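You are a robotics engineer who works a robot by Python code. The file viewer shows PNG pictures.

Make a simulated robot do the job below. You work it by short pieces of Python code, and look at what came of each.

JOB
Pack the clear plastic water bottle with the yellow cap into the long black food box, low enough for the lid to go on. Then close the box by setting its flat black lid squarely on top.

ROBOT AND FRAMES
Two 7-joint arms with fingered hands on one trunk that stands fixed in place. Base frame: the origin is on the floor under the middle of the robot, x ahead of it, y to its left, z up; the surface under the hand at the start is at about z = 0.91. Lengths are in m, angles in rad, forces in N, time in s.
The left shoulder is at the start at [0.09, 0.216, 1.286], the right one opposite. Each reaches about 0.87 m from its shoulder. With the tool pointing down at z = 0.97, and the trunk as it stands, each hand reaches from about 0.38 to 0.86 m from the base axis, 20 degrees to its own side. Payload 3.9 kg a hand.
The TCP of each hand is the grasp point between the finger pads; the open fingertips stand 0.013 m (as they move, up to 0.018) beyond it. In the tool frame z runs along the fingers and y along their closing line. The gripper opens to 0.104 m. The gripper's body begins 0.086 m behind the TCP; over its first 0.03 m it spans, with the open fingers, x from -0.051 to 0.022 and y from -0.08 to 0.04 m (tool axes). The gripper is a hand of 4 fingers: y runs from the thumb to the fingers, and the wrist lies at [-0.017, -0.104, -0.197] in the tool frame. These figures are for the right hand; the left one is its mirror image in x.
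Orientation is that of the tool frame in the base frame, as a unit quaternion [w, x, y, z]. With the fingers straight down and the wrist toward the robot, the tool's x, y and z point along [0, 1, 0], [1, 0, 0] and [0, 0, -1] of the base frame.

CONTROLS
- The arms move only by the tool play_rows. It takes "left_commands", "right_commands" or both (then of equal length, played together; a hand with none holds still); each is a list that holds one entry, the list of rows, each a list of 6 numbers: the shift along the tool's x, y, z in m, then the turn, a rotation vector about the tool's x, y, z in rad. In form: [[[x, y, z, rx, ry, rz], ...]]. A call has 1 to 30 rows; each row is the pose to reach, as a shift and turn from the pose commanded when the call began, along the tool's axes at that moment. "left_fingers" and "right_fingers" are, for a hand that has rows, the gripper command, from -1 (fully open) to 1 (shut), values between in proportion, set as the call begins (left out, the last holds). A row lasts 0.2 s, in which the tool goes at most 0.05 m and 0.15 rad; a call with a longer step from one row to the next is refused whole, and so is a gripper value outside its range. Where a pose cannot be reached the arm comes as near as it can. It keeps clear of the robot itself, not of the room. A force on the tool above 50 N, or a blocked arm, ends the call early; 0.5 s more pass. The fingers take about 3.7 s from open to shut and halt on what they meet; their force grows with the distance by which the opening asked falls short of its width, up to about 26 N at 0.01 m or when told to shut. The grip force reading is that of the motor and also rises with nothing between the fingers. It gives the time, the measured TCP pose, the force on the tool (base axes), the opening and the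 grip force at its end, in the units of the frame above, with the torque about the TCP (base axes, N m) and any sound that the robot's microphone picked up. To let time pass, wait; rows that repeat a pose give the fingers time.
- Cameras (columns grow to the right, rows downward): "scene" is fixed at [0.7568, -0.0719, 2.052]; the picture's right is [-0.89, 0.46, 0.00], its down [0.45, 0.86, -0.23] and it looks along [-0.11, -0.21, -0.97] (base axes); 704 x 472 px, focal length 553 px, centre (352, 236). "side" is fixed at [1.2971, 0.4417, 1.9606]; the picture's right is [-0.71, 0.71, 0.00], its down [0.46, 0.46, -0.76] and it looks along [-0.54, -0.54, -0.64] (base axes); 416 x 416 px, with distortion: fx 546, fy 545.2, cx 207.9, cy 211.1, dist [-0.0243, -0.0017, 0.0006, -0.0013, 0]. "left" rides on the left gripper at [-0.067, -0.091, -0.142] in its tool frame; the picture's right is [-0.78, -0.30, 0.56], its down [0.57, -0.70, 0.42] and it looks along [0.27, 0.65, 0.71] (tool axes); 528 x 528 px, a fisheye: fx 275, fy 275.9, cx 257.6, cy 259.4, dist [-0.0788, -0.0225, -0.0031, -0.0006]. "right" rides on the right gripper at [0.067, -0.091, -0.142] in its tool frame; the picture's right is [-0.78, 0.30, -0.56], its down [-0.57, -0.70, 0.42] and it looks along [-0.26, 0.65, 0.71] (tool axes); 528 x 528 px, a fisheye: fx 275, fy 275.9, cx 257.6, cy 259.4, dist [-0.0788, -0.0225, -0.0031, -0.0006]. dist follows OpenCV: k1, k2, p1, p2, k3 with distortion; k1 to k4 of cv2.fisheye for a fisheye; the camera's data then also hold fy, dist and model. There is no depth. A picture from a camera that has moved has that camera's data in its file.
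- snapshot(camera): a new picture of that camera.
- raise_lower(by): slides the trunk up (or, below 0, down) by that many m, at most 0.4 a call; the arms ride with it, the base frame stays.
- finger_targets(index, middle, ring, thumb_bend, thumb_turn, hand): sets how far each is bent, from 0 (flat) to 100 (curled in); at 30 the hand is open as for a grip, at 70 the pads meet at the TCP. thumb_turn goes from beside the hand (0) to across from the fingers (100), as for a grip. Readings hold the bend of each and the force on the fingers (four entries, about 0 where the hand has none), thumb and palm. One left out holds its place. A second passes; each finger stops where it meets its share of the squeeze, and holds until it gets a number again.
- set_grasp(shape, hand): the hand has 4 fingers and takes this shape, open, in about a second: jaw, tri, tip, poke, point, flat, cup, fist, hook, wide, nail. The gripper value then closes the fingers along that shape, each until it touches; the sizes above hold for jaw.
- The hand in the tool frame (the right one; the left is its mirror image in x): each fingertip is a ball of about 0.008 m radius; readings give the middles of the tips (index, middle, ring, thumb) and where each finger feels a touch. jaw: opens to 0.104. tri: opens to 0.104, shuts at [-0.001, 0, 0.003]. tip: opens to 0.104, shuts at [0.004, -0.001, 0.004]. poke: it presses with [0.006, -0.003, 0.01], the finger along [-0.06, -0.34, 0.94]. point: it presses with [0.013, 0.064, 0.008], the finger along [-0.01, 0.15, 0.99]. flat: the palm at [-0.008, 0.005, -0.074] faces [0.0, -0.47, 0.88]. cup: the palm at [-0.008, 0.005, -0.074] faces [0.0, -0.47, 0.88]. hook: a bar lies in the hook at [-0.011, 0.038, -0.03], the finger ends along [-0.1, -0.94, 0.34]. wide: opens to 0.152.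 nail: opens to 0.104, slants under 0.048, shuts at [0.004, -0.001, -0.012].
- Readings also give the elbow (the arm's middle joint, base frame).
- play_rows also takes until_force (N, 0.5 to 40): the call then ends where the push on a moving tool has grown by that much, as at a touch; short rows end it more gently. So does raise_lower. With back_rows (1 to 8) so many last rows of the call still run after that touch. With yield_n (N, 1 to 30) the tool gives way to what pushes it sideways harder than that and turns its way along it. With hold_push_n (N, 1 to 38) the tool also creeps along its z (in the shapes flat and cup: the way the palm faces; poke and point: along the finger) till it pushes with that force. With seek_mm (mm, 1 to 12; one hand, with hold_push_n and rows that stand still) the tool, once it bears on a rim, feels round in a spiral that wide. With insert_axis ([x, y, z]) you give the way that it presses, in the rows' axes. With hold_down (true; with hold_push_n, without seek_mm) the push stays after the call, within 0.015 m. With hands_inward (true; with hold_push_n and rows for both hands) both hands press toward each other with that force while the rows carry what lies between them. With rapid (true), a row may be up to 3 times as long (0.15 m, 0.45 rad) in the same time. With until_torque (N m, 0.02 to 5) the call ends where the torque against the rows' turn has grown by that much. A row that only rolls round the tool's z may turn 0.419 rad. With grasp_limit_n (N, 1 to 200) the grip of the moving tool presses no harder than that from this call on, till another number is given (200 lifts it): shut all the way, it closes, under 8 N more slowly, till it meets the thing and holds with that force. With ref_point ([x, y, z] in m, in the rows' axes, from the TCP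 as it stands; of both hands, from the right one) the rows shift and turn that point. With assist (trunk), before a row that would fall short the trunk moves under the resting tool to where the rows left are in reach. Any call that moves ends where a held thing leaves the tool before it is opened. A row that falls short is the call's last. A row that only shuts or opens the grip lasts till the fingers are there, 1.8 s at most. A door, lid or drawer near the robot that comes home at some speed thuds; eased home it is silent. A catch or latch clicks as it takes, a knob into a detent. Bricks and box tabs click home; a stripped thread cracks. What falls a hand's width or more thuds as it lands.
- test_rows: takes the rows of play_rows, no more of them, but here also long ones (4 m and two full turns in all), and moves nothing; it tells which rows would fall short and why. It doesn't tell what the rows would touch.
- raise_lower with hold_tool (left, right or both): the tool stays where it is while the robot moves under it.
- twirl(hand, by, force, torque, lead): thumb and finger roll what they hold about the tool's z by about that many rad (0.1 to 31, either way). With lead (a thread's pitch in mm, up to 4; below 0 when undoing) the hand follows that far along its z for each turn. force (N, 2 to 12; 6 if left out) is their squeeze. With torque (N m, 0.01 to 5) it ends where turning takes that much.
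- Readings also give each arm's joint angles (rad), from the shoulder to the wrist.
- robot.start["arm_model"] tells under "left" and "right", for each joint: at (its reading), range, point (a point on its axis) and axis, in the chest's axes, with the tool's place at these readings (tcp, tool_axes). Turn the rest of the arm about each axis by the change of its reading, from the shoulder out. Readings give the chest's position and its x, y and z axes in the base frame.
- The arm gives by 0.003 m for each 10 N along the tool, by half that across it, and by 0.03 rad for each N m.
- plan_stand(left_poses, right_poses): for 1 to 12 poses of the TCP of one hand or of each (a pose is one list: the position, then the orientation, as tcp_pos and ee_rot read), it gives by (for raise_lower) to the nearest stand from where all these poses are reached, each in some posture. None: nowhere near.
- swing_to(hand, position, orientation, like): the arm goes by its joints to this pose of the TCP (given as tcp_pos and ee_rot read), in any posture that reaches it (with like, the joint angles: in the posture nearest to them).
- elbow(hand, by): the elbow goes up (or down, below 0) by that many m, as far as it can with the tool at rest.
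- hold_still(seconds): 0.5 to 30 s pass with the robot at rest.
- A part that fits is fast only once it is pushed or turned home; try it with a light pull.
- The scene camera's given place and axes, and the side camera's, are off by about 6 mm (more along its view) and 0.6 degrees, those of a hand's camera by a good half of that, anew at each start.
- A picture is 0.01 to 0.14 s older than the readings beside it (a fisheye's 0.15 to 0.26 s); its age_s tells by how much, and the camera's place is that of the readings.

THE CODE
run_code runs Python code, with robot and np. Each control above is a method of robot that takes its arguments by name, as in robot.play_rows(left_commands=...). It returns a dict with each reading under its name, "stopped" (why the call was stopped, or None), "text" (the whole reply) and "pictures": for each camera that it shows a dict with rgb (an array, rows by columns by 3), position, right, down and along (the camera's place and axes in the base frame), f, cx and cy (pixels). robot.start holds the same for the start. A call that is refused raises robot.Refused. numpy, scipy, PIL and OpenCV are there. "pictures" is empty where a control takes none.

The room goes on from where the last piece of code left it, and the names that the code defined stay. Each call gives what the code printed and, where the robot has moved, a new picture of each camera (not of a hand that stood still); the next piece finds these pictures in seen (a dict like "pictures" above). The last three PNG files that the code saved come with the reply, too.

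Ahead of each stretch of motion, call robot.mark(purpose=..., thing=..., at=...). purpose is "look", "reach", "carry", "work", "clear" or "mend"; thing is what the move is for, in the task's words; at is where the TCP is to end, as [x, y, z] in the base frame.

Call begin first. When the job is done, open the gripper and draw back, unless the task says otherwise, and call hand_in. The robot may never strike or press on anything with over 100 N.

Request:
begin()

```text
The code runs in /workdir/runs/start0.
time_s: 0.0
left_tcp_pos: [0.4725, 0.0295, 1.293]
left_ee_rot: [0.0, 0.707, 0.707, -0.001]
left_ft_force: [-0.5, -0.1, -1.0]
left_ft_torque: [0.0, 0.0, 0.01]
left_width: 0.1037
left_grip_force: 0.1
left_shape: jaw
left_bend: [30.0, 30.0, 30.0, 30.0, 98.0]
left_finger forces: [0.0, 0.0, 0.1, 0.0, 0.0, 0.0]
left_fingertips: [[-0.0122, 0.0595, 0.0027], [0.0113, 0.0597, 0.0043], [0.0347, 0.0608, 0.0006], [-0.0007, -0.0599, 0.0009]]
left_joint angles: [1.733, 1.049, -0.948, 1.862, -1.721, 1.716, -1.974]
left_elbow: [0.3142, 0.372, 1.3905]
right_tcp_pos: [0.4276, -0.4054, 1.3278]
right_ee_rot: [0.0, 0.707, 0.707, 0.001]
right_ft_force: [0.1, 0.1, -0.1]
right_ft_torque: [0.02, 0.01, 0.02]
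right_width: 0.104
right_grip_force: 0.0
right_shape: jaw
right_bend: [30.0, 30.0, 30.0, 30.0, 98.0]
right_finger forces: [0.0, 0.0, 0.0, 0.0, 0.0, 0.0]
right_fingertips: [[0.0116, 0.0593, 0.0034], [-0.0103, 0.0598, 0.0036], [-0.0353, 0.0593, 0.0006], [-0.0003, -0.0603, 0.0007]]
right_joint angles: [0.012, 1.585, 0.78, 1.733, -1.538, 1.712, -2.965]
right_elbow: [0.0934, -0.5119, 1.2904]
trunk travel left (down, up): [-0.716, 0.224]
chest position: [0.0002, -0.0007, 1.2637]
chest axes: [[1.0, 0.0, -0.0002], [0.0, 1.0, 0.0001], [0.0002, -0.0001, 1.0]]
at 0 s; pictures: scene, right, left, side
```

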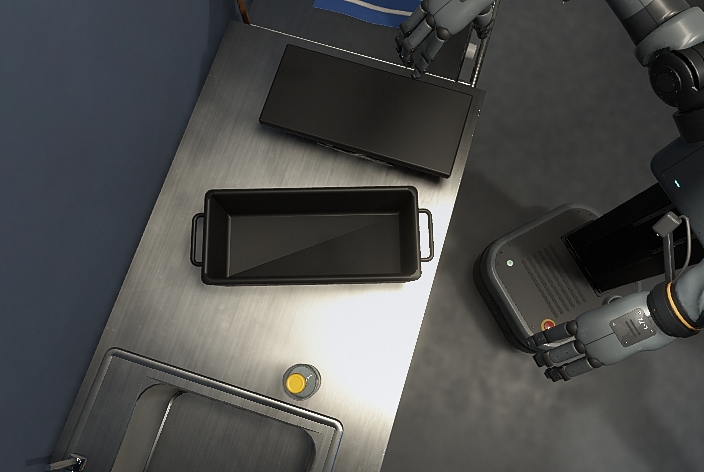

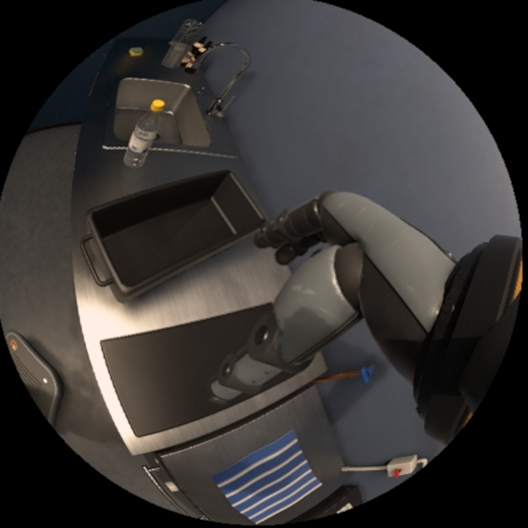

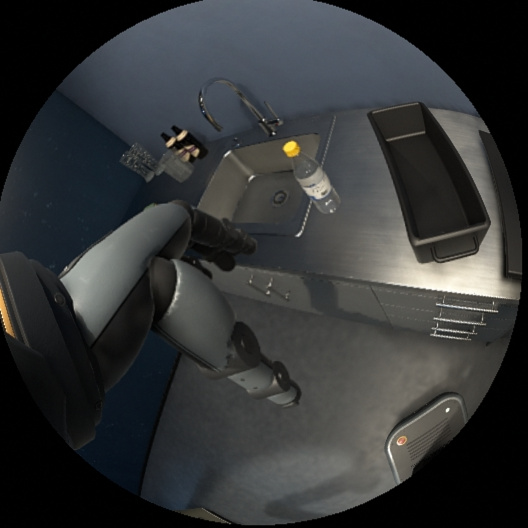

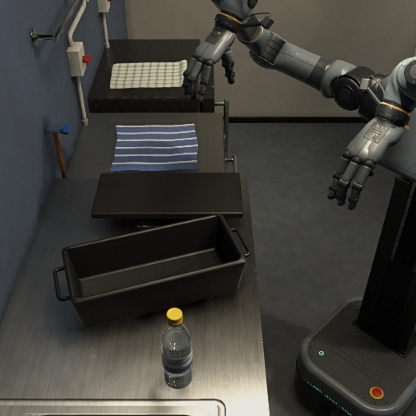

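```python
import numpy as np, cv2
from PIL import Image
st=robot.start
print(st.keys())
for k,p in st['pictures'].items():
    print(k,{a:(b if a!='rgb' else b.shape) for a,b in p.items()})
print(st['arm_model'])
def crop(p,box,s=4,name='c.png',gamma=1.0):
    im=Image.fromarray(p['rgb'] if isinstance(p,dict) else p).crop(box)
    im=im.resize((im.width*s,im.height*s),Image.BICUBIC)
    a=np.array(im).astype(float)/255
    a=a**gamma
    Image.fromarray((a*255).astype(np.uint8)).save(name)
P0=st['pictures']
crop(P0['scene'],(230,20,510,210),4,'a.png',0.55)
crop(P0['side'],(40,150,280,400),4,'b.png',0.55)
crop(P0['right'],(60,140,350,460),4,'c.png',0.55)
```

```text
dict_keys(['stopped', 'text', 'time_s', 'left_tcp_pos', 'left_ee_rot', 'left_ft_force', 'left_ft_torque', 'left_width', 'left_grip_force', 'left_shape', 'left_bend', 'left_finger forces', 'left_fingertips', 'left_joint angles', 'left_elbow', 'right_tcp_pos', 'right_ee_rot', 'right_ft_force', 'right_ft_torque', 'right_width', 'right_grip_force', 'right_shape', 'right_bend', 'right_finger forces', 'right_fingertips', 'right_joint angles', 'right_elbow', 'trunk travel left (down, up)', 'chest position', 'chest axes', 'pictures', 'arm_model'])
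scene {'position': array([ 0.7568, -0.0719,  2.052 ]), 'right': array([-0.8868,  0.4621,  0.    ]), 'down': array([ 0.4492,  0.8621, -0.2345]), 'along': array([-0.1084, -0.208 , -0.9721]), 'f': 553.0, 'cx': 352.0, 'cy': 236.0, 'age_s': 0.065, 'rgb': (472, 704, 3)}
right {'position': array([ 0.3379, -0.3369,  1.4717]), 'right': array([ 0.2962, -0.7756,  0.5574]), 'down': array([-0.7021, -0.5725, -0.4234]), 'along': array([ 0.6475, -0.2659, -0.7141]), 'f': 275.0, 'cx': 257.6, 'cy': 259.4, 'fy': 275.9, 'dist': array([-0.0788, -0.0225, -0.0031, -0.0006]), 'model': 'fisheye', 'age_s': 0.219, 'rgb': (528, 528, 3)}
left {'position': array([ 0.3833, -0.0347,  1.4336]), 'right': array([-0.2957, -0.7765, -0.5565]), 'down': array([-0.702 ,  0.5717, -0.4247]), 'along': array([ 0.6478,  0.265 , -0.7141]), 'f': 275.0, 'cx': 257.6, 'cy': 259.4, 'fy': 275.9, 'dist': array([-0.0788, -0.0225, -0.0031, -0.0006]), 'model': 'fisheye', 'age_s': 0.176, 'rgb': (528, 528, 3)}
side {'position': array([1.2971, 0.4417, 1.9606]), 'right': array([-0.7079,  0.7064,  0.    ]), 'down': array([ 0.4552,  0.4561, -0.7647]), 'along': array([-0.5402, -0.5413, -0.6444]), 'f': 546.0, 'cx': 207.9, 'cy': 211.1, 'fy': 545.2, 'dist': array([-0.0243, -0.0017,  0.0006, -0.0013,  0.    ]), 'model': 'radial', 'age_s': 0.092, 'rgb': (416, 416, 3)}
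{'left': {'at': [1.73329, 1.04859, -0.94789, 1.86244, -1.72142, 1.71583, -1.97484], 'range': [[-1.15192, 2.96706], [-0.40143, 2.56563], [-2.56563, 2.56563], [0.03491, 2.51327], [-2.86234, 2.86234], [-2.00713, 2.00713], [-3.00197, 3.00197]], 'point': [[0.0698, 0.1537, 0.0001], [0.0901, 0.2161, 0.0229], [0.1528, 0.2695, 0.0501], [0.3126, 0.3713, 0.1275], [0.3615, 0.2831, 0.1786], [0.3682, 0.048, 0.2256], [0.4013, 0.048, 0.1817]], 'axis': [[0.0, -0.9554, -0.2954], [-0.162, -0.2915, 0.9428], [-0.7229, -0.6152, -0.3145], [0.5234, -0.1906, -0.8305], [-0.2241, 0.9095, -0.35], [0.7342, 0.3938, 0.5531], [-0.6017, 0.0001, 0.7987]], 'slides': [False, False, False, False, False, False, False], 'tcp': [0.4727, 0.0312, 0.0291], 'tool_axes': [[-0.0005, 1.0, -0.0005], [1.0, 0.0005, -0.0001], [-0.0001, -0.0005, -1.0]]}, 'right': {'at': [0.01152, 1.58441, 0.77999, 1.73329, -1.53833, 1.71269, -2.96531], 'range': [[-1.15192, 2.96706], [-0.40143, 2.56563], [-2.56563, 2.56563], [0.03491, 2.51327], [-2.86234, 2.86234], [-2.00713, 2.00713], [-3.00197, 3.00197]], 'point': [[0.0698, -0.1534, 0.0001], [0.07, -0.2229, 0.0001], [0.0703, -0.3096, 0.0013], [0.0919, -0.5117, 0.0252], [0.171, -0.5221, 0.1054], [0.323, -0.4212, 0.261], [0.3562, -0.4212, 0.2171]], 'axis': [[0.0, -0.9553, 0.2956], [-0.9999, -0.0034, -0.0111], [0.0032, -0.9999, 0.0137], [-0.7112, 0.0073, 0.7029], [0.6932, 0.1736, 0.6995], [-0.14, 0.9845, -0.1057], [0.602, -0.0001, -0.7985]], 'slides': [False, False, False, False, False, False, False], 'tcp': [0.4275, -0.4045, 0.0645], 'tool_axes': [[0.0001, 1.0, -0.0001], [1.0, -0.0001, 0.0002], [0.0002, -0.0001, -1.0]]}}
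at 0 s; pictures: a.png, b.png, c.png
```

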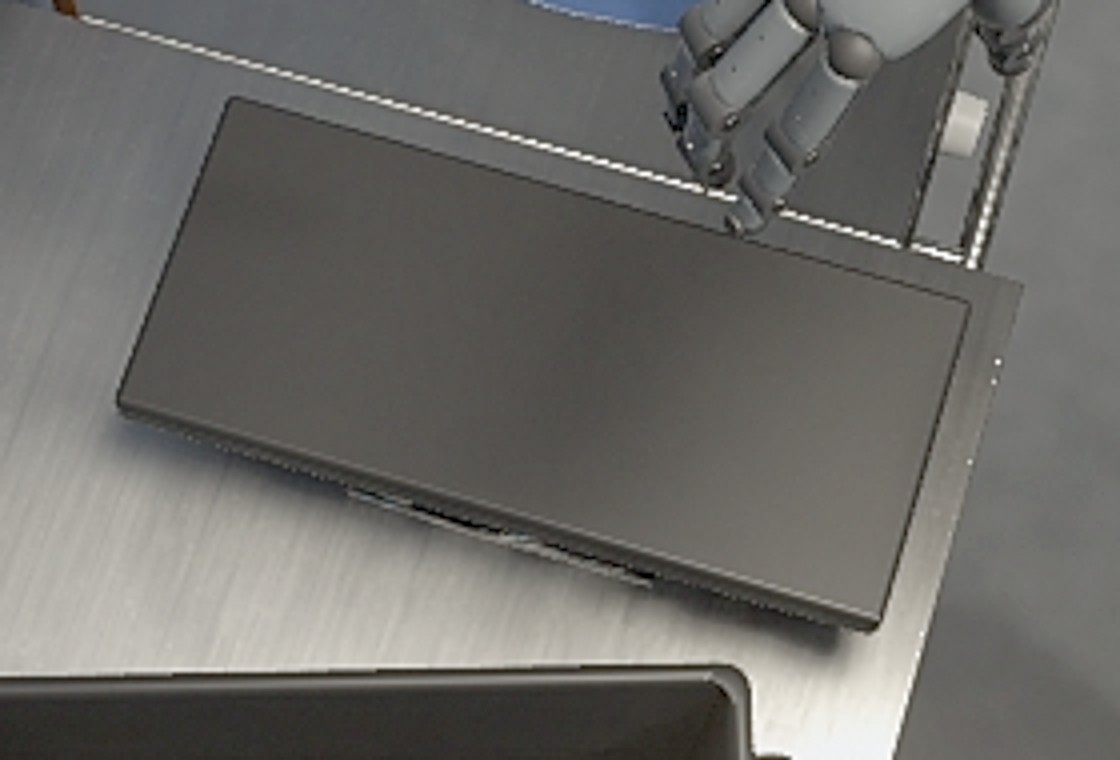

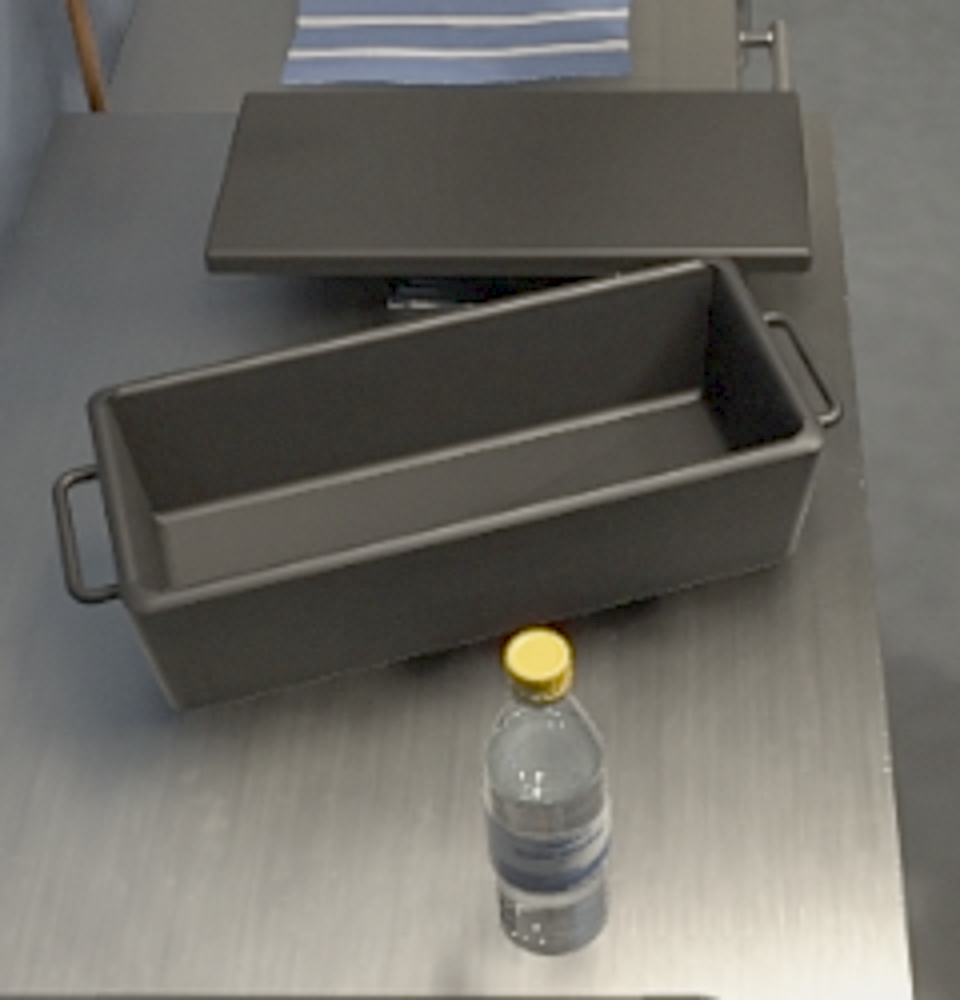

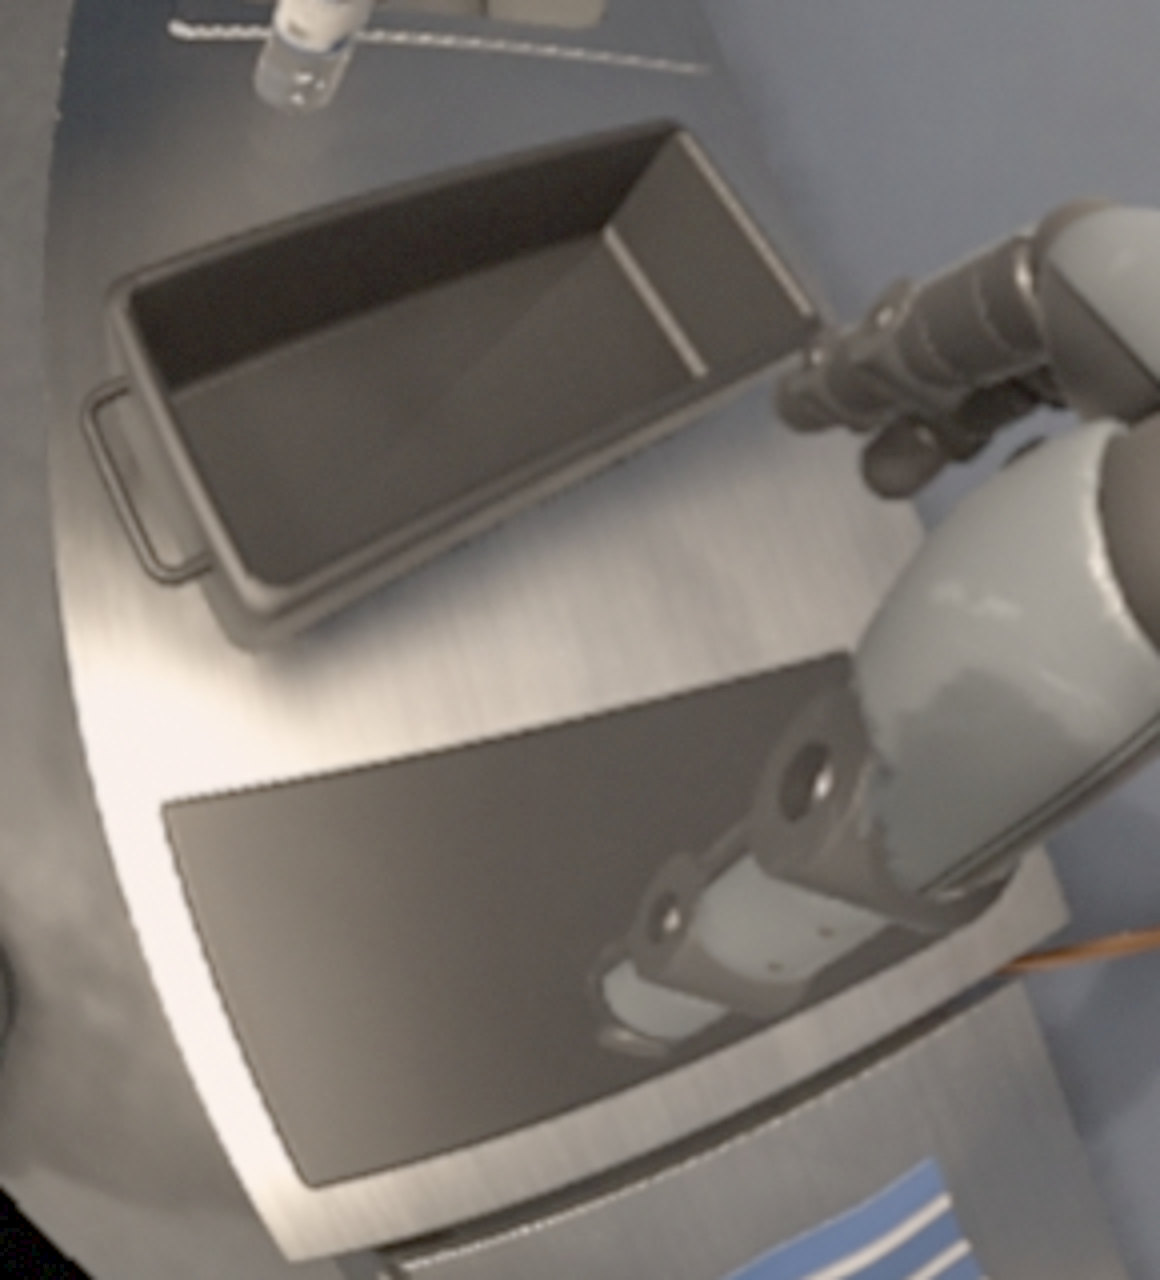

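```python
def proj(p,X):
    X=np.atleast_2d(np.array(X,float))
    d=X-p['position']
    c=np.stack([d@p['right'],d@p['down'],d@p['along']],1)
    fx=p['f'];fy=p.get('fy',fx)
    m=p.get('model')
    if m=='fisheye':
        r=np.hypot(c[:,0],c[:,1]); th=np.arctan2(r,c[:,2]); k=p['dist']
        td=th*(1+k[0]*th**2+k[1]*th**4+k[2]*th**6+k[3]*th**8)
        x=c[:,0]/np.maximum(r,1e-9)*td; y=c[:,1]/np.maximum(r,1e-9)*td
    else:
        x=c[:,0]/c[:,2]; y=c[:,1]/c[:,2]
        if m=='radial':
            k1,k2,p1,p2,k3=p['dist']; r2=x*x+y*y; f=1+k1*r2+k2*r2**2+k3*r2**3
            x,y=x*f+2*p1*x*y+p2*(r2+2*x*x), y*f+p1*(r2+2*y*y)+2*p2*x*y
    return np.stack([p['cx']+fx*x,p['cy']+fy*y],1)
def ray(p,uv):
    fx=p['f'];fy=p.get('fy',fx)
    x=(uv[0]-p['cx'])/fx; y=(uv[1]-p['cy'])/fy
    m=p.get('model')
    if m=='fisheye':
        td=np.hypot(x,y); th=td; k=p['dist']
        for _ in range(50):
            f=th*(1+k[0]*th**2+k[1]*th**4+k[2]*th**6+k[3]*th**8)-td
            df=1+3*k[0]*th**2+5*k[1]*th**4+7*k[2]*th**6+9*k[3]*th**8
            th-=f/df
        c=np.array([np.sin(th)*x/td,np.sin(th)*y/td,np.cos(th)])
    elif m=='radial':
        K=np.array([[fx,0,p['cx']],[0,fy,p['cy']],[0,0,1]])
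        q=cv2.undistortPoints(np.array([[uv]],float),K,p['dist'])[0,0]
        c=np.array([q[0],q[1],1])
    else: c=np.array([x,y,1])
    d=c[0]*p['right']+c[1]*p['down']+c[2]*p['along']
    return np.array(p['position']),d/np.linalg.norm(d)
def onz(p,uv,z):
    o,d=ray(p,uv); return o+d*(z-o[2])/d[2]
def tri(obs):
    A=np.zeros((3,3));b=np.zeros(3)
    R=[ray(p,uv) for p,uv in obs]
    for o,d in R:
        M=np.eye(3)-np.outer(d,d);A+=M;b+=M@o
    X=np.linalg.solve(A,b)
    return X,[round(float(np.linalg.norm(np.cross(X-o,d))),4) for o,d in R]
np.set_printoptions(precision=4,suppress=True,linewidth=160)
def avg(cam,n=8):
    ps=[robot.snapshot(camera=cam)['pictures'][cam] for _ in range(n)]
    p=dict(ps[-1]); p['rgb']=np.mean([q['rgb'].astype(float) for q in ps],0).round().astype(np.uint8)
    return p
A0={c:avg(c,6) for c in ['scene','side','left','right']}
crop(A0['scene'],(170,160,460,420),4,'a.png',0.55)
crop(A0['left'],(270,80,528,300),5,'b.png',0.55)
crop(A0['side'],(80,160,260,260),7,'c.png',0.5)
```

```text
at 0 s; pictures: a.png, b.png, c.png
```

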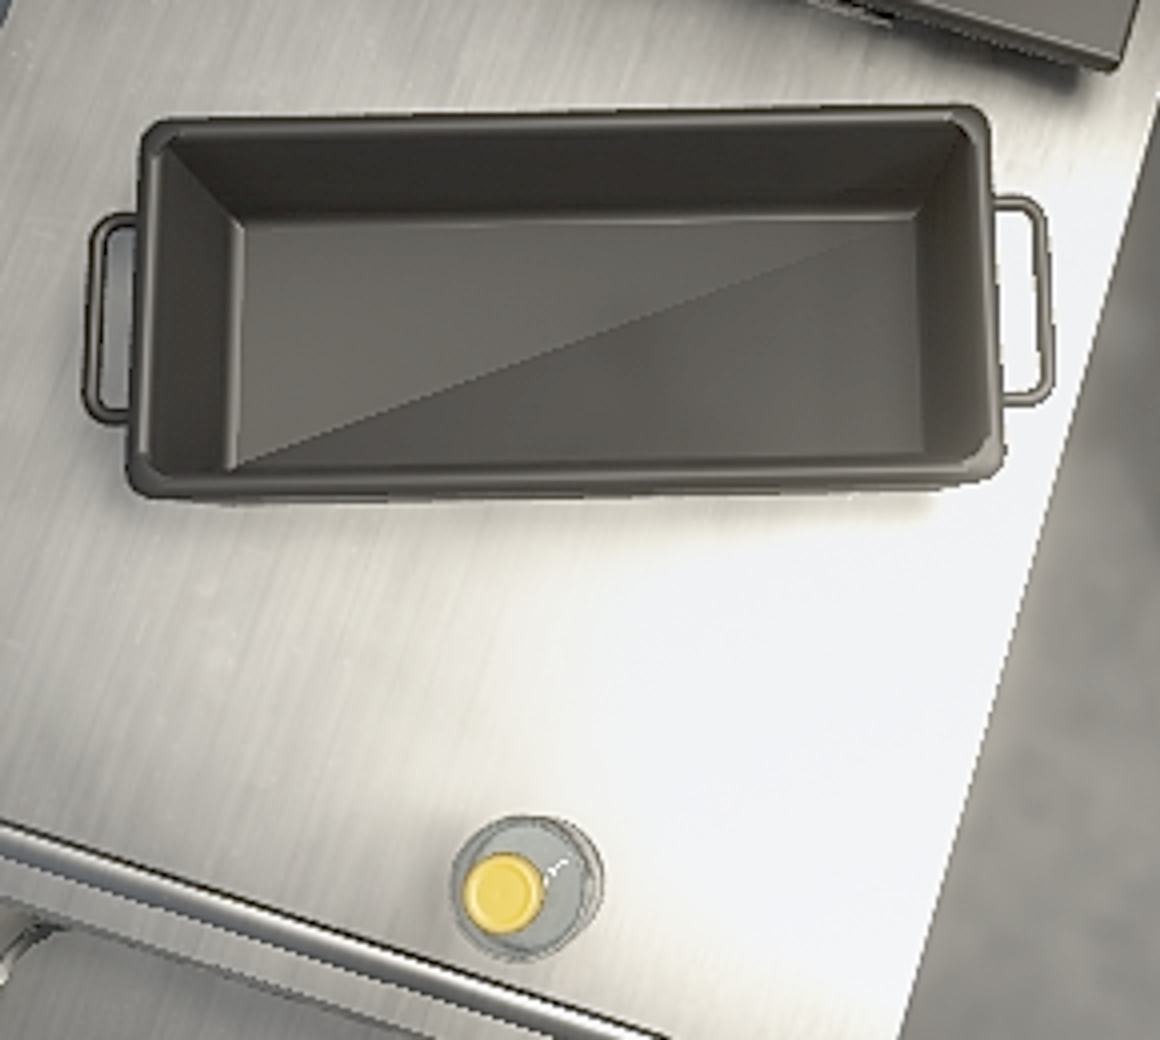

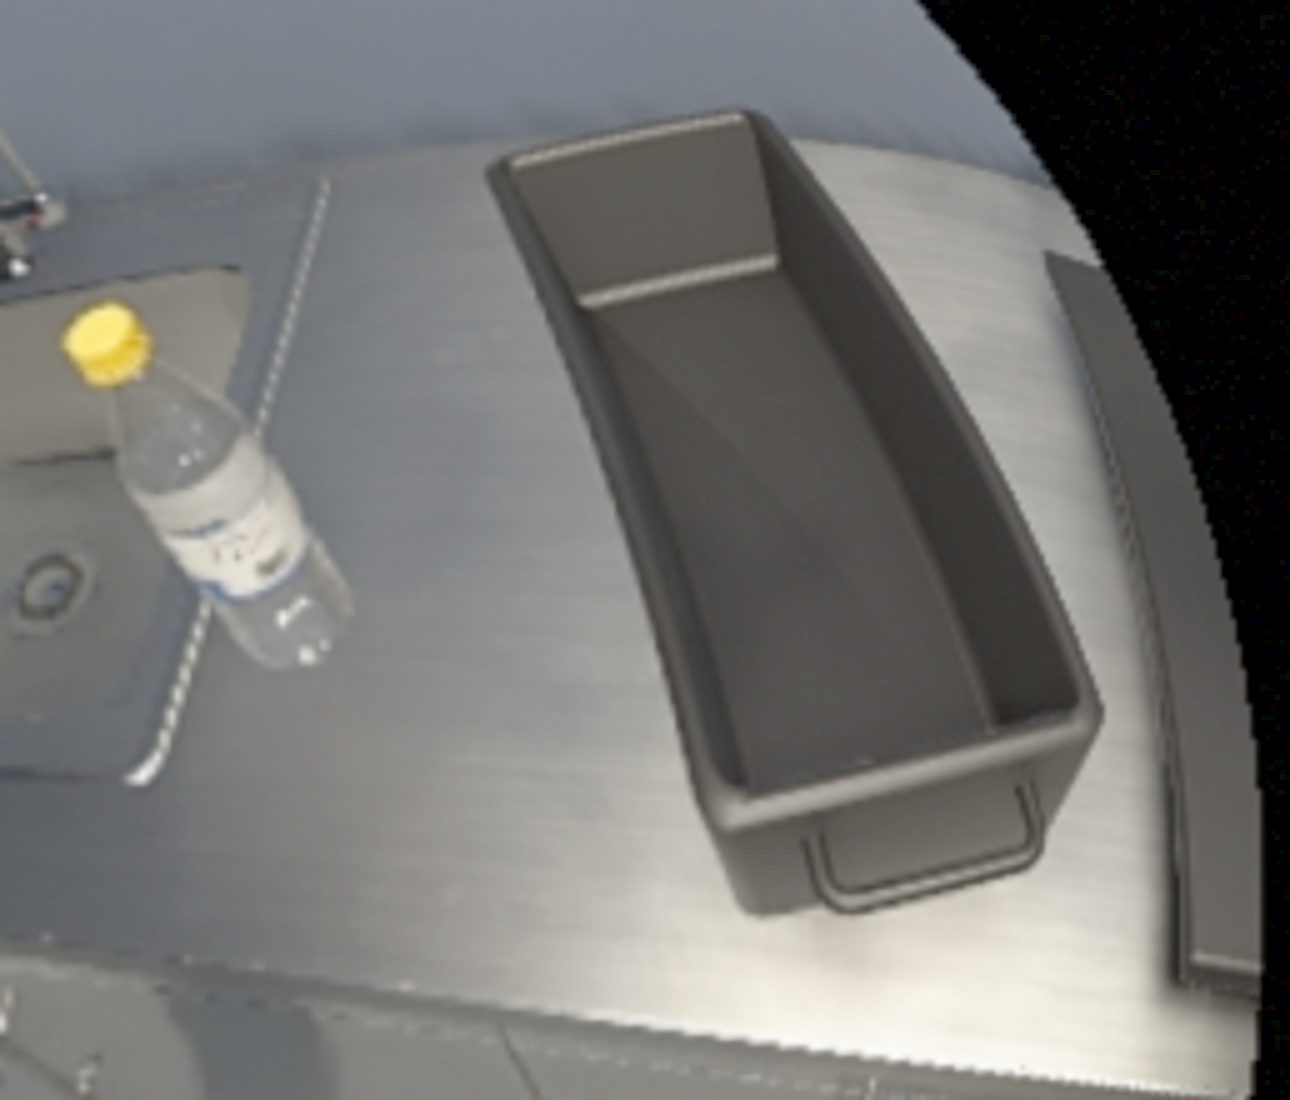

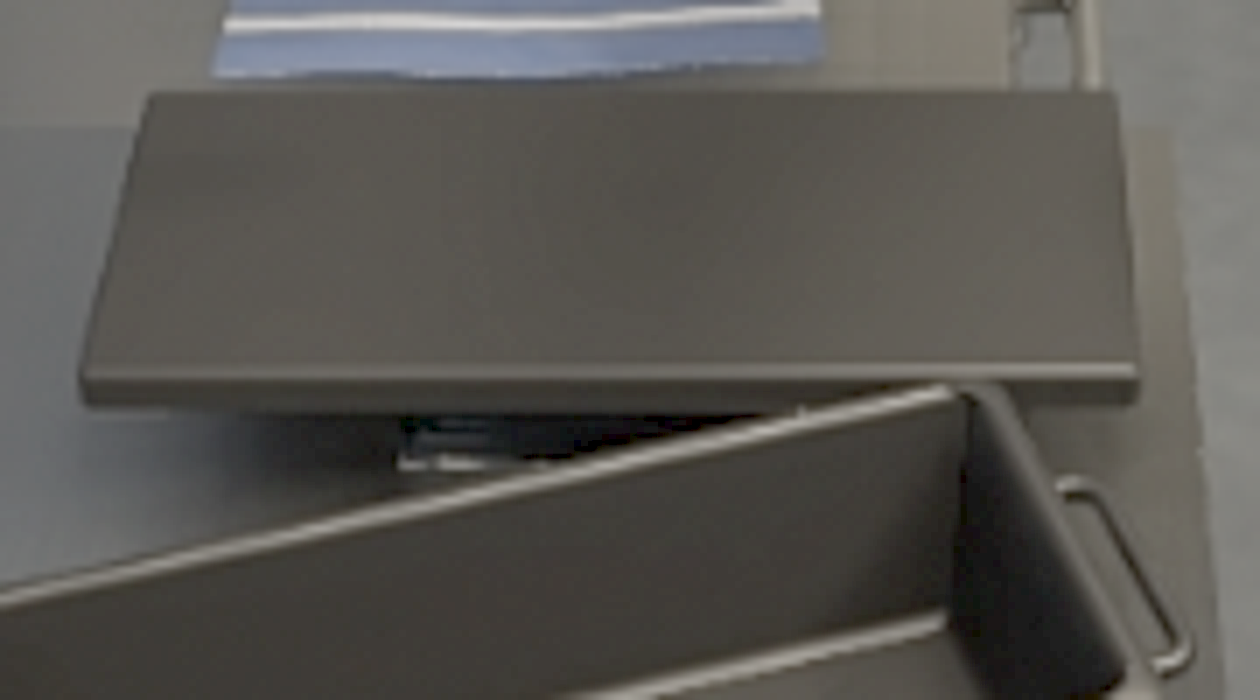

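```python
def C(x0,y0,s): return lambda X,Y:(x0+X/s-0.5,y0+Y/s-0.5)
sa=C(230,20,4); sb=C(170,160,4); da=C(40,150,4); db=C(80,160,7); ra=C(60,140,4); la=C(270,80,5)
S,D,L,R_=A0['scene'],A0['side'],A0['left'],A0['right']
pts={
'lid far-R':[(S,sa(229,96)),(D,db(150,92))],
'lid far-L':[(S,sa(116,402)),(D,db(80,372)),(L,la(1047,254))],
'lid near-R':[(S,sa(972,302)),(D,db(1115,92)),(R_,ra(310,1190))],
'lid near-L':[(S,sa(880,620)),(D,db(1138,372)),(R_,ra(163,803)),(L,la(1192,960))],
'box far-R':[(S,sb(143,120)),(D,da(88,390)),(L,la(755,105))],
'box far-L':[(S,sb(125,497)),(D,da(130,612)),(L,la(485,165)),(R_,ra(680,115))],
'box near-R':[(S,sb(988,102)),(D,da(725,255)),(L,la(1108,715)),(R_,ra(255,620))],
'box near-L':[(S,sb(1006,480)),(D,da(825,440)),(L,la(715,828)),(R_,ra(105,285))],
'floor far-R':[(S,sb(238,222)),(D,da(160,518)),(L,la(778,262)),(R_,ra(704,378))],
'floor far-L':[(S,sb(230,468)),(L,la(582,305)),(R_,ra(606,230))],
'floor near-R':[(S,sb(916,215)),(D,da(703,395))],
'cap':[(S,sb(500,895)),(D,da(538,655)),(L,la(102,332)),(R_,(158.5,103))],
'counter corner':[(S,sa(1023,285)),(D,da(832,113)),(R_,ra(293,1262))],
'counter corner far':[(D,da(60,113)),(R_,ra(1068,918)),(S,(230,21))],
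'stand far':[(S,sa(348,494)),(D,db(400,468))],
}
T={}
for k,o in pts.items():
    T[k],e=tri(o);print(k,T[k],e)
for a,b in [('lid far-R','lid far-L'),('lid near-R','lid near-L'),('lid far-R','lid near-R'),('lid far-L','lid near-L'),('box far-R','box far-L'),('box near-R','box near-L'),('box far-R','box near-R'),('box far-L','box near-L')]:
    d=T[a]-T[b];print(a,b,np.linalg.norm(d),np.degrees(np.arctan2(d[1],d[0])))
print(onz(S,sa(652,584),0.91),onz(S,sa(348,494),0.91))
print(onz(S,(380,470),0.91),onz(D,(268,410),0.91))
```

```text
lid far-R [ 0.5615 -0.7633  0.96  ] [0.0016, 0.0016]
lid far-L [ 0.7022 -0.615   0.9673] [0.0089, 0.0041, 0.0107]
lid near-R [ 0.275  -0.4474  0.9805] [0.0097, 0.0039, 0.0069]
lid near-L [ 0.4084 -0.3116  0.978 ] [0.0145, 0.002, 0.0043, 0.0105]
box far-R [ 0.8626 -0.4991  1.025 ] [0.012, 0.0043, 0.0112]
box far-L [ 0.9436 -0.3308  1.027 ] [0.0126, 0.0063, 0.0062, 0.0064]
box near-R [ 0.4943 -0.3106  1.031 ] [0.0146, 0.0045, 0.0081, 0.0056]
box near-L [ 0.574  -0.1486  1.0305] [0.0106, 0.0052, 0.0068, 0.0044]
floor far-R [ 0.85   -0.4586  0.9338] [0.0153, 0.0077, 0.0056, 0.0098]
floor far-L [ 0.899  -0.3372  0.9444] [0.0137, 0.0106, 0.0034]
floor near-R [ 0.5172 -0.3132  0.912 ] [0.0015, 0.0015]
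cap [ 0.856  -0.0867  1.1289] [0.0112, 0.0065, 0.0063, 0.0048]
counter corner [ 0.2158 -0.4644  0.9206] [0.0094, 0.0036, 0.0062]
counter corner far [ 0.6509 -0.8941  0.9178] [0.0042, 0.0101, 0.0092]
stand far [ 0.6012 -0.5473  0.8977] [0.0023, 0.0023]
lid far-R lid far-L 0.20461092353037613 -133.50798352087142
lid near-R lid near-L 0.19038939362757126 -134.49186695638608
lid far-R lid near-R 0.42688523058548145 -47.791448139184375
lid far-L lid near-L 0.4224397737683299 -45.911896990624285
box far-R box far-L 0.18674083130536817 -115.731688452532
box near-R box near-L 0.18055762902092393 -116.21327564800971
box far-R box near-R 0.41378209037286023 -27.104625816133083
box far-L box near-L 0.4121347530342377 -26.250635124695755
[ 0.4773 -0.4162  0.91  ] [ 0.6013 -0.5404  0.91  ]
[0.796  0.1202 0.91  ] [0.7834 0.105  0.91  ]
at 0 s; pictures: none, as the robot has not moved
```

```python
from scipy.spatial.transform import Rotation as Rot, Slerp
from PIL import ImageDraw
def q2R(q): return Rot.from_quat([q[1],q[2],q[3],q[0]]).as_matrix()
def R2q(R):
    q=Rot.from_matrix(R).as_quat(); return [float(q[3]),float(q[0]),float(q[1]),float(q[2])]
def tips(r,h): return np.array(r[h+'_tcp_pos'])+np.array(r[h+'_fingertips'])@q2R(r[h+'_ee_rot']).T
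def view(p,box,s=4,gamma=0.55,pts=None,rad=None,lines=None,name=None):
    im=Image.fromarray(p['rgb']).crop(box)
    im=im.resize((im.width*s,im.height*s),Image.BICUBIC)
    im=Image.fromarray(((np.array(im)/255.)**gamma*255).astype(np.uint8))
    d=ImageDraw.Draw(im)
    f=lambda X:(proj(p,X)+0.5-np.array(box[:2]))*s
    if pts is not None:
        for X,u in zip(pts,f(pts)):
            r=3 if rad is None else rad*p['f']/np.linalg.norm(X-p['position'])*s
            d.ellipse([u[0]-r,u[1]-r,u[0]+r,u[1]+r],outline=(255,0,0))
    for ln in lines or []:
        ln=np.array(ln);Q=np.concatenate([np.linspace(ln[i],ln[i+1],20) for i in range(len(ln)-1)])
        d.line([tuple(u) for u in f(Q)],fill=(0,255,0),width=1)
    if name: im.save(name)
    return im
def side_by(ims,name):
    W=sum(i.width for i in ims);H=max(i.height for i in ims)
    o=Image.new('RGB',(W,H));x=0
    for i in ims:o.paste(i,(x,0));x+=i.width
    o.save(name)
TP=np.concatenate([tips(st,'left'),tips(st,'right')])
print(proj(S,TP),proj(D,TP))
side_by([view(S,(385,0,505,90),7,pts=TP,rad=0.008),view(S,(515,310,625,400),7,pts=TP,rad=0.008)],'a.png')
side_by([view(D,(175,40,245,110),11,pts=TP,rad=0.008),view(D,(315,150,385,220),11,pts=TP,rad=0.008)],'b.png')
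side_by([view(L,(150,190,330,420),4,pts=TP[:4],rad=0.008),view(R_,(190,180,370,420),4,pts=TP[4:],rad=0.008)],'c.png')
```

```text
[[530.2553 350.5141]
 [539.0031 366.4542]
 [548.5858 382.8921]
 [609.6608 316.8452]
 [414.358   78.9654]
 [406.7649  67.155 ]
 [399.0261  52.3134]
 [481.4827  37.7233]] [[330.4524 196.3274]
 [340.2102 202.3388]
 [350.3321 206.5616]
 [368.6509 172.8111]
 [200.8825 100.7481]
 [194.3641  97.7616]
 [187.3533  93.0731]
 [231.582   81.8533]]
at 0 s; pictures: a.png, b.png, c.png
```

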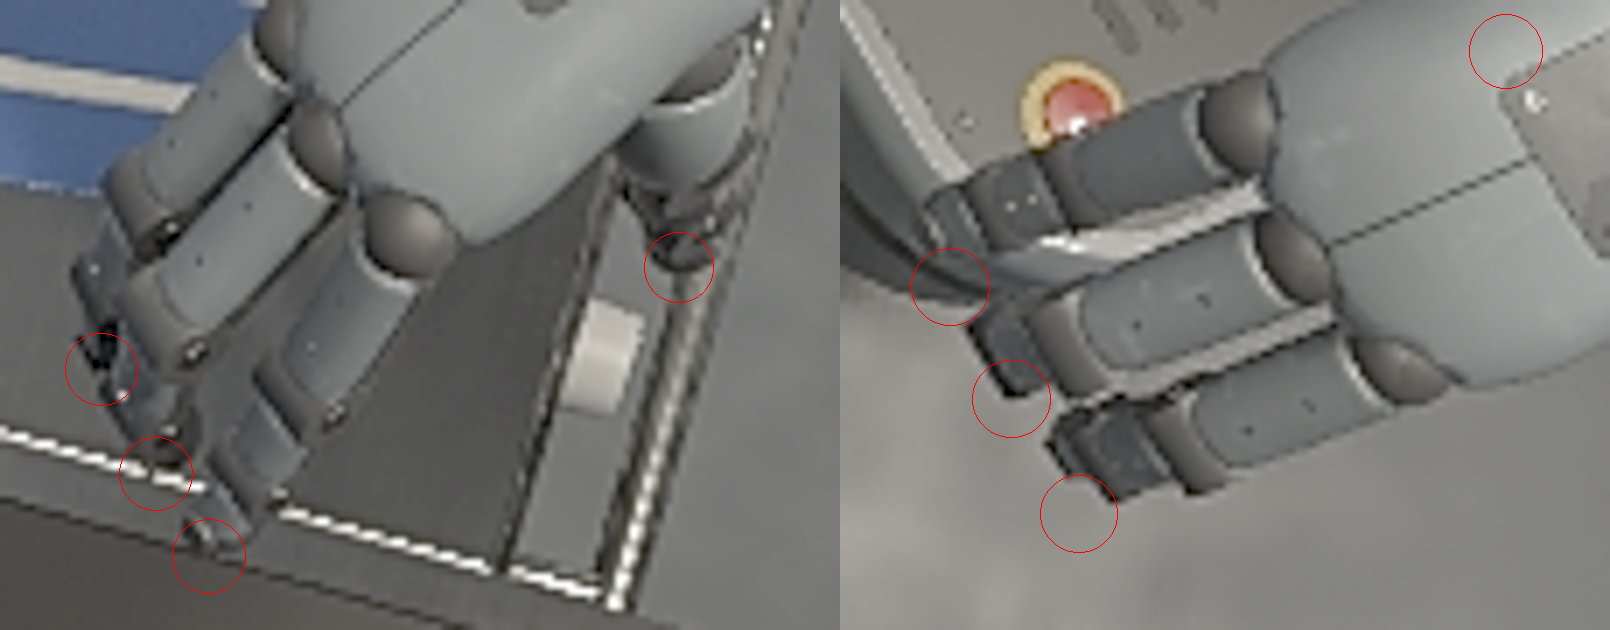

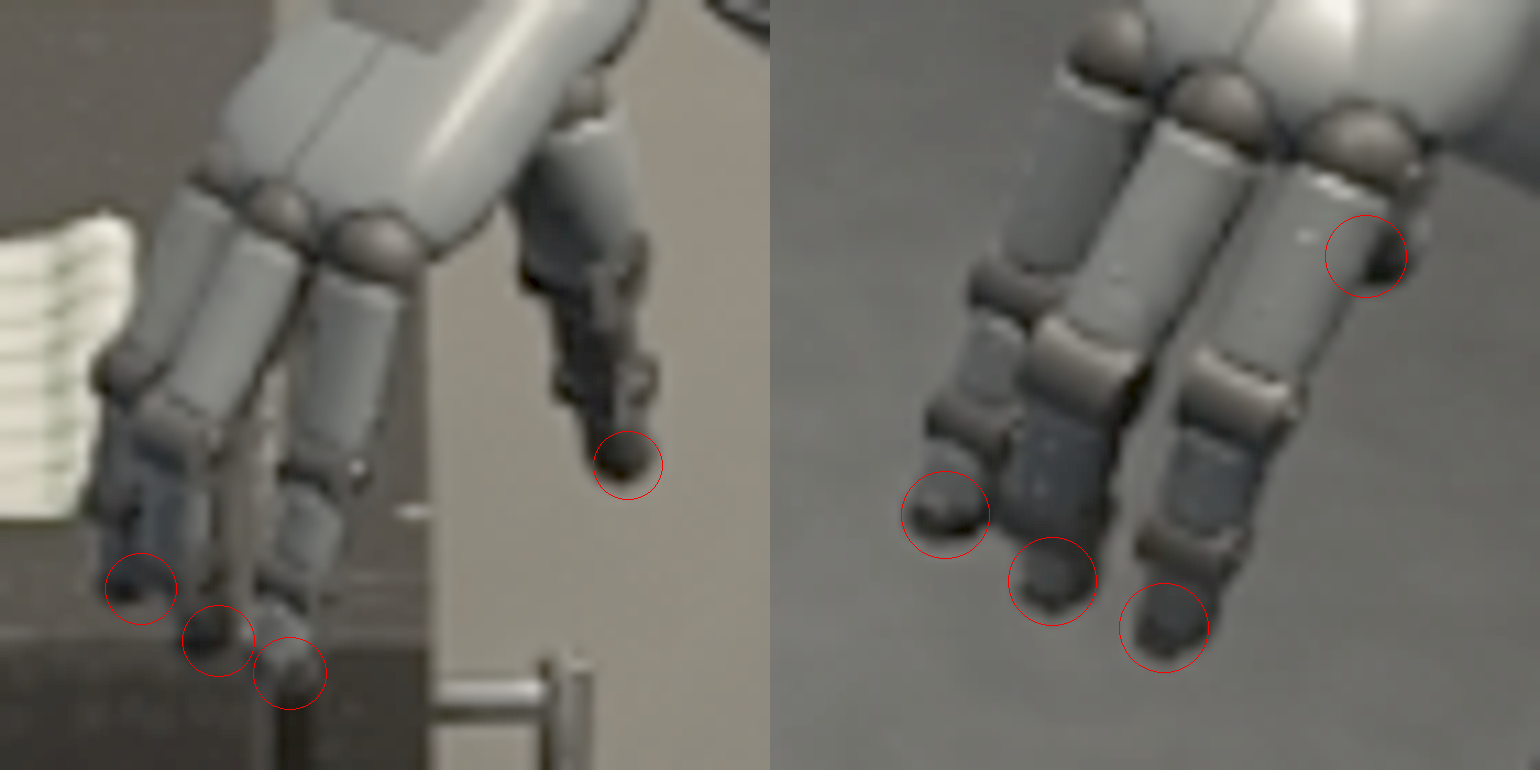

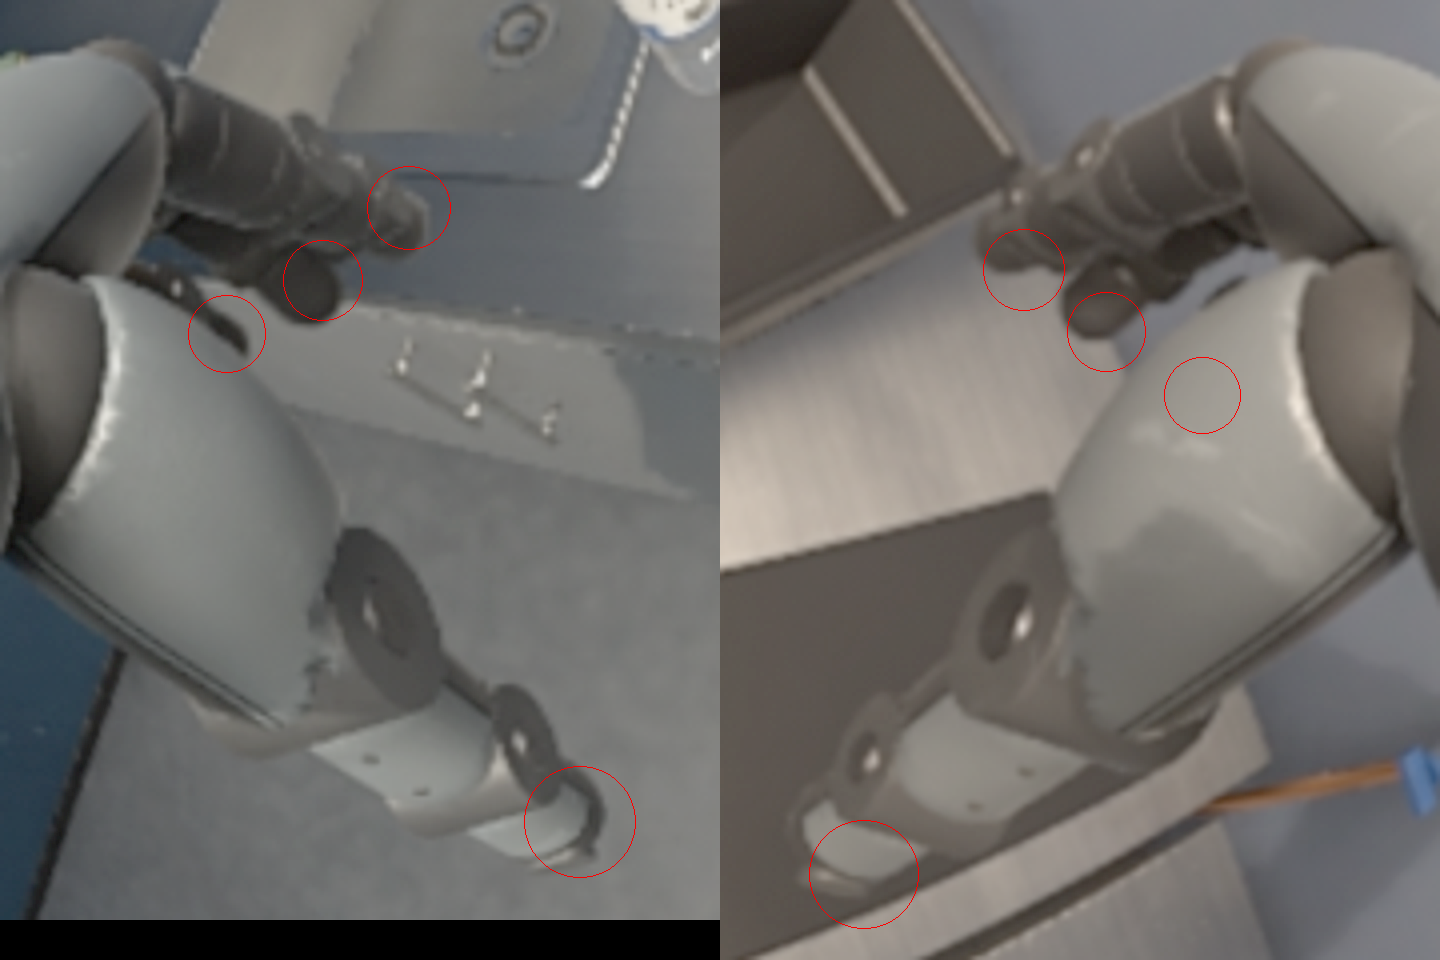

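```python
from scipy.optimize import least_squares
def corr(p,c):
    # c: 6 numbers in camera axes (shift, rotvec)
    M=np.stack([p['right'],p['down'],p['along']],1)
    U,_,Vt=np.linalg.svd(M);M=U@Vt
    M2=M@Rot.from_rotvec(c[3:]).as_matrix()
    q=dict(p);q['position']=p['position']+M@c[:3];q['right'],q['down'],q['along']=M2.T
    return q
cams=['scene','side','left','right']
nm={id(A0[c]):c for c in cams}
s1=C(385,0,7);s2=C(515,310,7);d1=C(175,40,11);d2=C(315,150,11);l1=C(150,190,4);r1=C(190,180,4)
known=[('scene',TP[4],s1(212,522),1.2),('scene',TP[5],s1(160,438),1.2),('scene',TP[7],s1(680,240),1.2),
('scene',TP[1],s2(1016-840,368),1.5),('scene',TP[2],s2(1092-840,472),2.5),
('side',TP[4],d1(287,668),.7),('side',TP[5],d1(210,634),.7),('side',TP[6],d1(130,578),.7),('side',TP[7],d1(620,454),.7),
('side',TP[0],d2(948-770,503),.7),('side',TP[1],d2(1052-770,576),.7),('side',TP[2],d2(1170-770,620),.7),
('left',TP[0],l1(397,220),2.5),('left',TP[1],l1(307,288),2.5),('left',TP[3],l1(555,825),4),
('right',TP[4],r1(1010-720,240),2.5),('right',TP[5],r1(1098-720,304),2.5),('right',TP[3],r1(842-720,845),4)]
use=[k for k in pts if k not in('stand far','floor far-L')]
def res(v):
    cc={c:v[6*i:6*i+6] for i,c in enumerate(cams)}
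    P={c:corr(A0[c],cc[c]) for c in cams}
    X=v[24:].reshape(-1,3);r=[]
    for c in cams:
        s=np.array([.005,.005,.009,.008,.008,.008])*(1 if c in('scene','side') else .55)
        r+=list(cc[c]/s)
    for c,Xk,uv,s in known: r+=list((proj(P[c],Xk)[0]-uv)/s)
    for k,x in zip(use,X):
        for p,uv in pts[k]: r+=list((proj(P[nm[id(p)]],x)[0]-uv)/(1.2 if 'box' in k or 'floor' in k else .7))
    d=dict(zip(use,X))
    for g in('lid','box','floor','counter'):
        z=np.array([d[k][2] for k in use if k.startswith(g)]);r+=list((z-z.mean())/.001)
    r.append((d['counter corner'][2]-.91)/.005)
    return np.array(r)
v0=np.concatenate([np.zeros(24)]+[T[k] for k in use])
o=least_squares(res,v0,loss='soft_l1')
CC={c:o.x[6*i:6*i+6] for i,c in enumerate(cams)};print(CC,o.cost)
T2=dict(zip(use,o.x[24:].reshape(-1,3)))
PC={c:corr(A0[c],CC[c]) for c in cams}
for k in use: print(k,T2[k],[(proj(PC[nm[id(p)]],T2[k])[0]-uv).round(1) for p,uv in pts[k]])
for a,b in [('lid far-R','lid far-L'),('lid near-R','lid near-L'),('lid far-R','lid near-R'),('lid far-L','lid near-L'),('box far-R','box far-L'),('box near-R','box near-L'),('box far-R','box near-R'),('box far-L','box near-L')]:
    d=T2[a]-T2[b];print(a,b,np.linalg.norm(d),np.degrees(np.arctan2(d[1],d[0])))
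print(tri([(PC['scene'],sa(348,494)),(PC['side'],db(400,468))]),onz(PC['scene'],sa(652,584),0.91),onz(PC['scene'],sa(348,494),0.91))
```

```text
{'scene': array([-0.0009,  0.0011, -0.0079, -0.0089, -0.0025,  0.0044]), 'side': array([ 0.001 , -0.0004,  0.0079, -0.0008,  0.0004,  0.0011]), 'left': array([ 0.0018, -0.0016, -0.0046,  0.0011,  0.0065, -0.0013]), 'right': array([ 0.0011,  0.0048, -0.001 , -0.005 ,  0.0058, -0.0008])} 135.01956639288548
lid far-R [ 0.5698 -0.7461  0.9718] [array([-0.1, -0.1]), array([0.1, 0.1])]
lid far-L [ 0.7025 -0.6117  0.9715] [array([ 0. , -0.2]), array([0.4, 0.2]), array([-0.3, -0.6])]
lid near-R [ 0.2721 -0.4489  0.9717] [array([-0.1,  0.1]), array([ 0.2, -0.1]), array([0.1, 0. ])]
lid near-L [ 0.4067 -0.3145  0.972 ] [array([-0.1,  1. ]), array([-0.2,  0.2]), array([-0.1,  0.4]), array([ 0.7, -0.1])]
box far-R [ 0.8627 -0.4998  1.0254] [array([-0.5,  0.6]), array([ 0.1, -0.2]), array([1. , 0.3])]
box far-L [ 0.9454 -0.3342  1.0252] [array([0.2, 0.2]), array([-0.1, -0.5]), array([-0.4, -0.2]), array([ 0.2, -0. ])]
box near-R [ 0.4935 -0.3132  1.0255] [array([-0.6,  1.6]), array([ 0.1, -0.6]), array([0.5, 1.8]), array([1.2, 0.1])]
box near-L [ 0.5748 -0.1498  1.0253] [array([-0.4, -0.5]), array([ 0.7, -0. ]), array([-0.6, -0.5]), array([-0.5,  0.3])]
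floor far-R [ 0.8511 -0.4635  0.9297] [array([-0.3,  1. ]), array([ 0.6, -0.4]), array([-0.4,  0.3]), array([1.3, 1. ])]
floor near-R [ 0.5297 -0.3003  0.9296] [array([0.5, 0.3]), array([-0.8, -0.2])]
cap [ 0.8594 -0.0879  1.1259] [array([-0.1,  0.3]), array([ 0. , -0.2]), array([0.3, 0.1]), array([-0.1, -0.1])]
counter corner [ 0.2128 -0.4665  0.9111] [array([ 0.2, -0.5]), array([-0.8,  0.1]), array([-0.4, -0.2])]
counter corner far [ 0.6499 -0.8987  0.9113] [array([-0.1,  0.9]), array([ 0.2, -0.1]), array([ 0.3, -0.2])]
lid far-R lid far-L 0.18892194161274678 -134.65061298759827
lid near-R lid near-L 0.19022130310400184 -135.03629772146112
lid far-R lid near-R 0.42062522467065416 -44.9481094223825
lid far-L lid near-L 0.4193537652738783 -45.12595676213692
box far-R box far-L 0.18511461375382984 -116.54737182550438
box near-R box near-L 0.18253440997029383 -116.44874512830606
box far-R box near-R 0.41372285451187246 -26.81203384798134
box far-L box near-L 0.4140331890880409 -26.454736646301445
(array([ 0.6107, -0.5315,  0.9132]), [0.0011, 0.0011]) [ 0.4856 -0.4068  0.91  ] [ 0.6095 -0.5319  0.91  ]
at 0 s; pictures: none, as the robot has not moved
```

```python
known[-1]=('right',TP[7],r1(842-720,845),4)
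o=least_squares(res,v0,loss='soft_l1')
CC={c:o.x[6*i:6*i+6] for i,c in enumerate(cams)};print(CC,o.cost)
T2=dict(zip(use,o.x[24:].reshape(-1,3)))
PC={c:corr(A0[c],CC[c]) for c in cams}
for k in use: print(k,T2[k])
def rect(c,a,Lx,W,z):
    u=np.array([np.cos(a),np.sin(a),0]);v=np.array([-np.sin(a),np.cos(a),0]);c=np.array([c[0],c[1],z])
    return [c+u*i*Lx/2+v*j*W/2 for i,j in[(1,1),(1,-1),(-1,-1),(-1,1),(1,1)]]
lc=np.mean([T2[k] for k in use if k.startswith('lid')],0);bc=np.mean([T2[k] for k in use if k.startswith('box')],0)
print(lc,bc)
la_=np.radians(-45);ba=np.radians(-26.6)
def circ(c,r,z): return [[c[0]+r*np.cos(t),c[1]+r*np.sin(t),z] for t in np.linspace(0,2*np.pi,25)]
cap=T2['cap']
LN=[rect(lc,la_,.42,.19,lc[2]),rect(lc,la_,.42,.19,lc[2]-.02),rect(bc,ba,.418,.188,1.025),rect(bc,ba,.38,.15,.91),circ(cap,.017,cap[2]),circ(cap,.032,.91),circ(cap,.033,1.04)]
view(PC['side'],(40,150,280,400),5,lines=LN,name='a.png')
view(PC['left'],(270,80,528,300),5,lines=LN,name='b.png')
view(PC['scene'],(170,30,500,420),3,lines=LN,name='c.png')
```

```text
{'scene': array([-0.0008,  0.0011, -0.0078, -0.0089, -0.0026,  0.0042]), 'side': array([ 0.0011, -0.0003,  0.008 , -0.0008,  0.0002,  0.0011]), 'left': array([ 0.0018, -0.0016, -0.0045,  0.001 ,  0.0066, -0.0014]), 'right': array([ 0.0014,  0.0047, -0.0008, -0.005 ,  0.0053, -0.0011])} 18.918855459170505
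lid far-R [ 0.5698 -0.7461  0.9718]
lid far-L [ 0.7026 -0.6117  0.9715]
lid near-R [ 0.2722 -0.449   0.9717]
lid near-L [ 0.4067 -0.3146  0.972 ]
box far-R [ 0.8627 -0.4998  1.0254]
box far-L [ 0.9454 -0.3342  1.0252]
box near-R [ 0.4935 -0.3132  1.0255]
box near-L [ 0.5747 -0.1498  1.0253]
floor far-R [ 0.8511 -0.4635  0.9297]
floor near-R [ 0.5297 -0.3003  0.9296]
cap [ 0.8593 -0.0879  1.1259]
counter corner [ 0.2129 -0.4666  0.9112]
counter corner far [ 0.6501 -0.8987  0.9113]
[ 0.4878 -0.5303  0.9717] [ 0.7191 -0.3243  1.0254]
at 0 s; pictures: a.png, b.png, c.png
```

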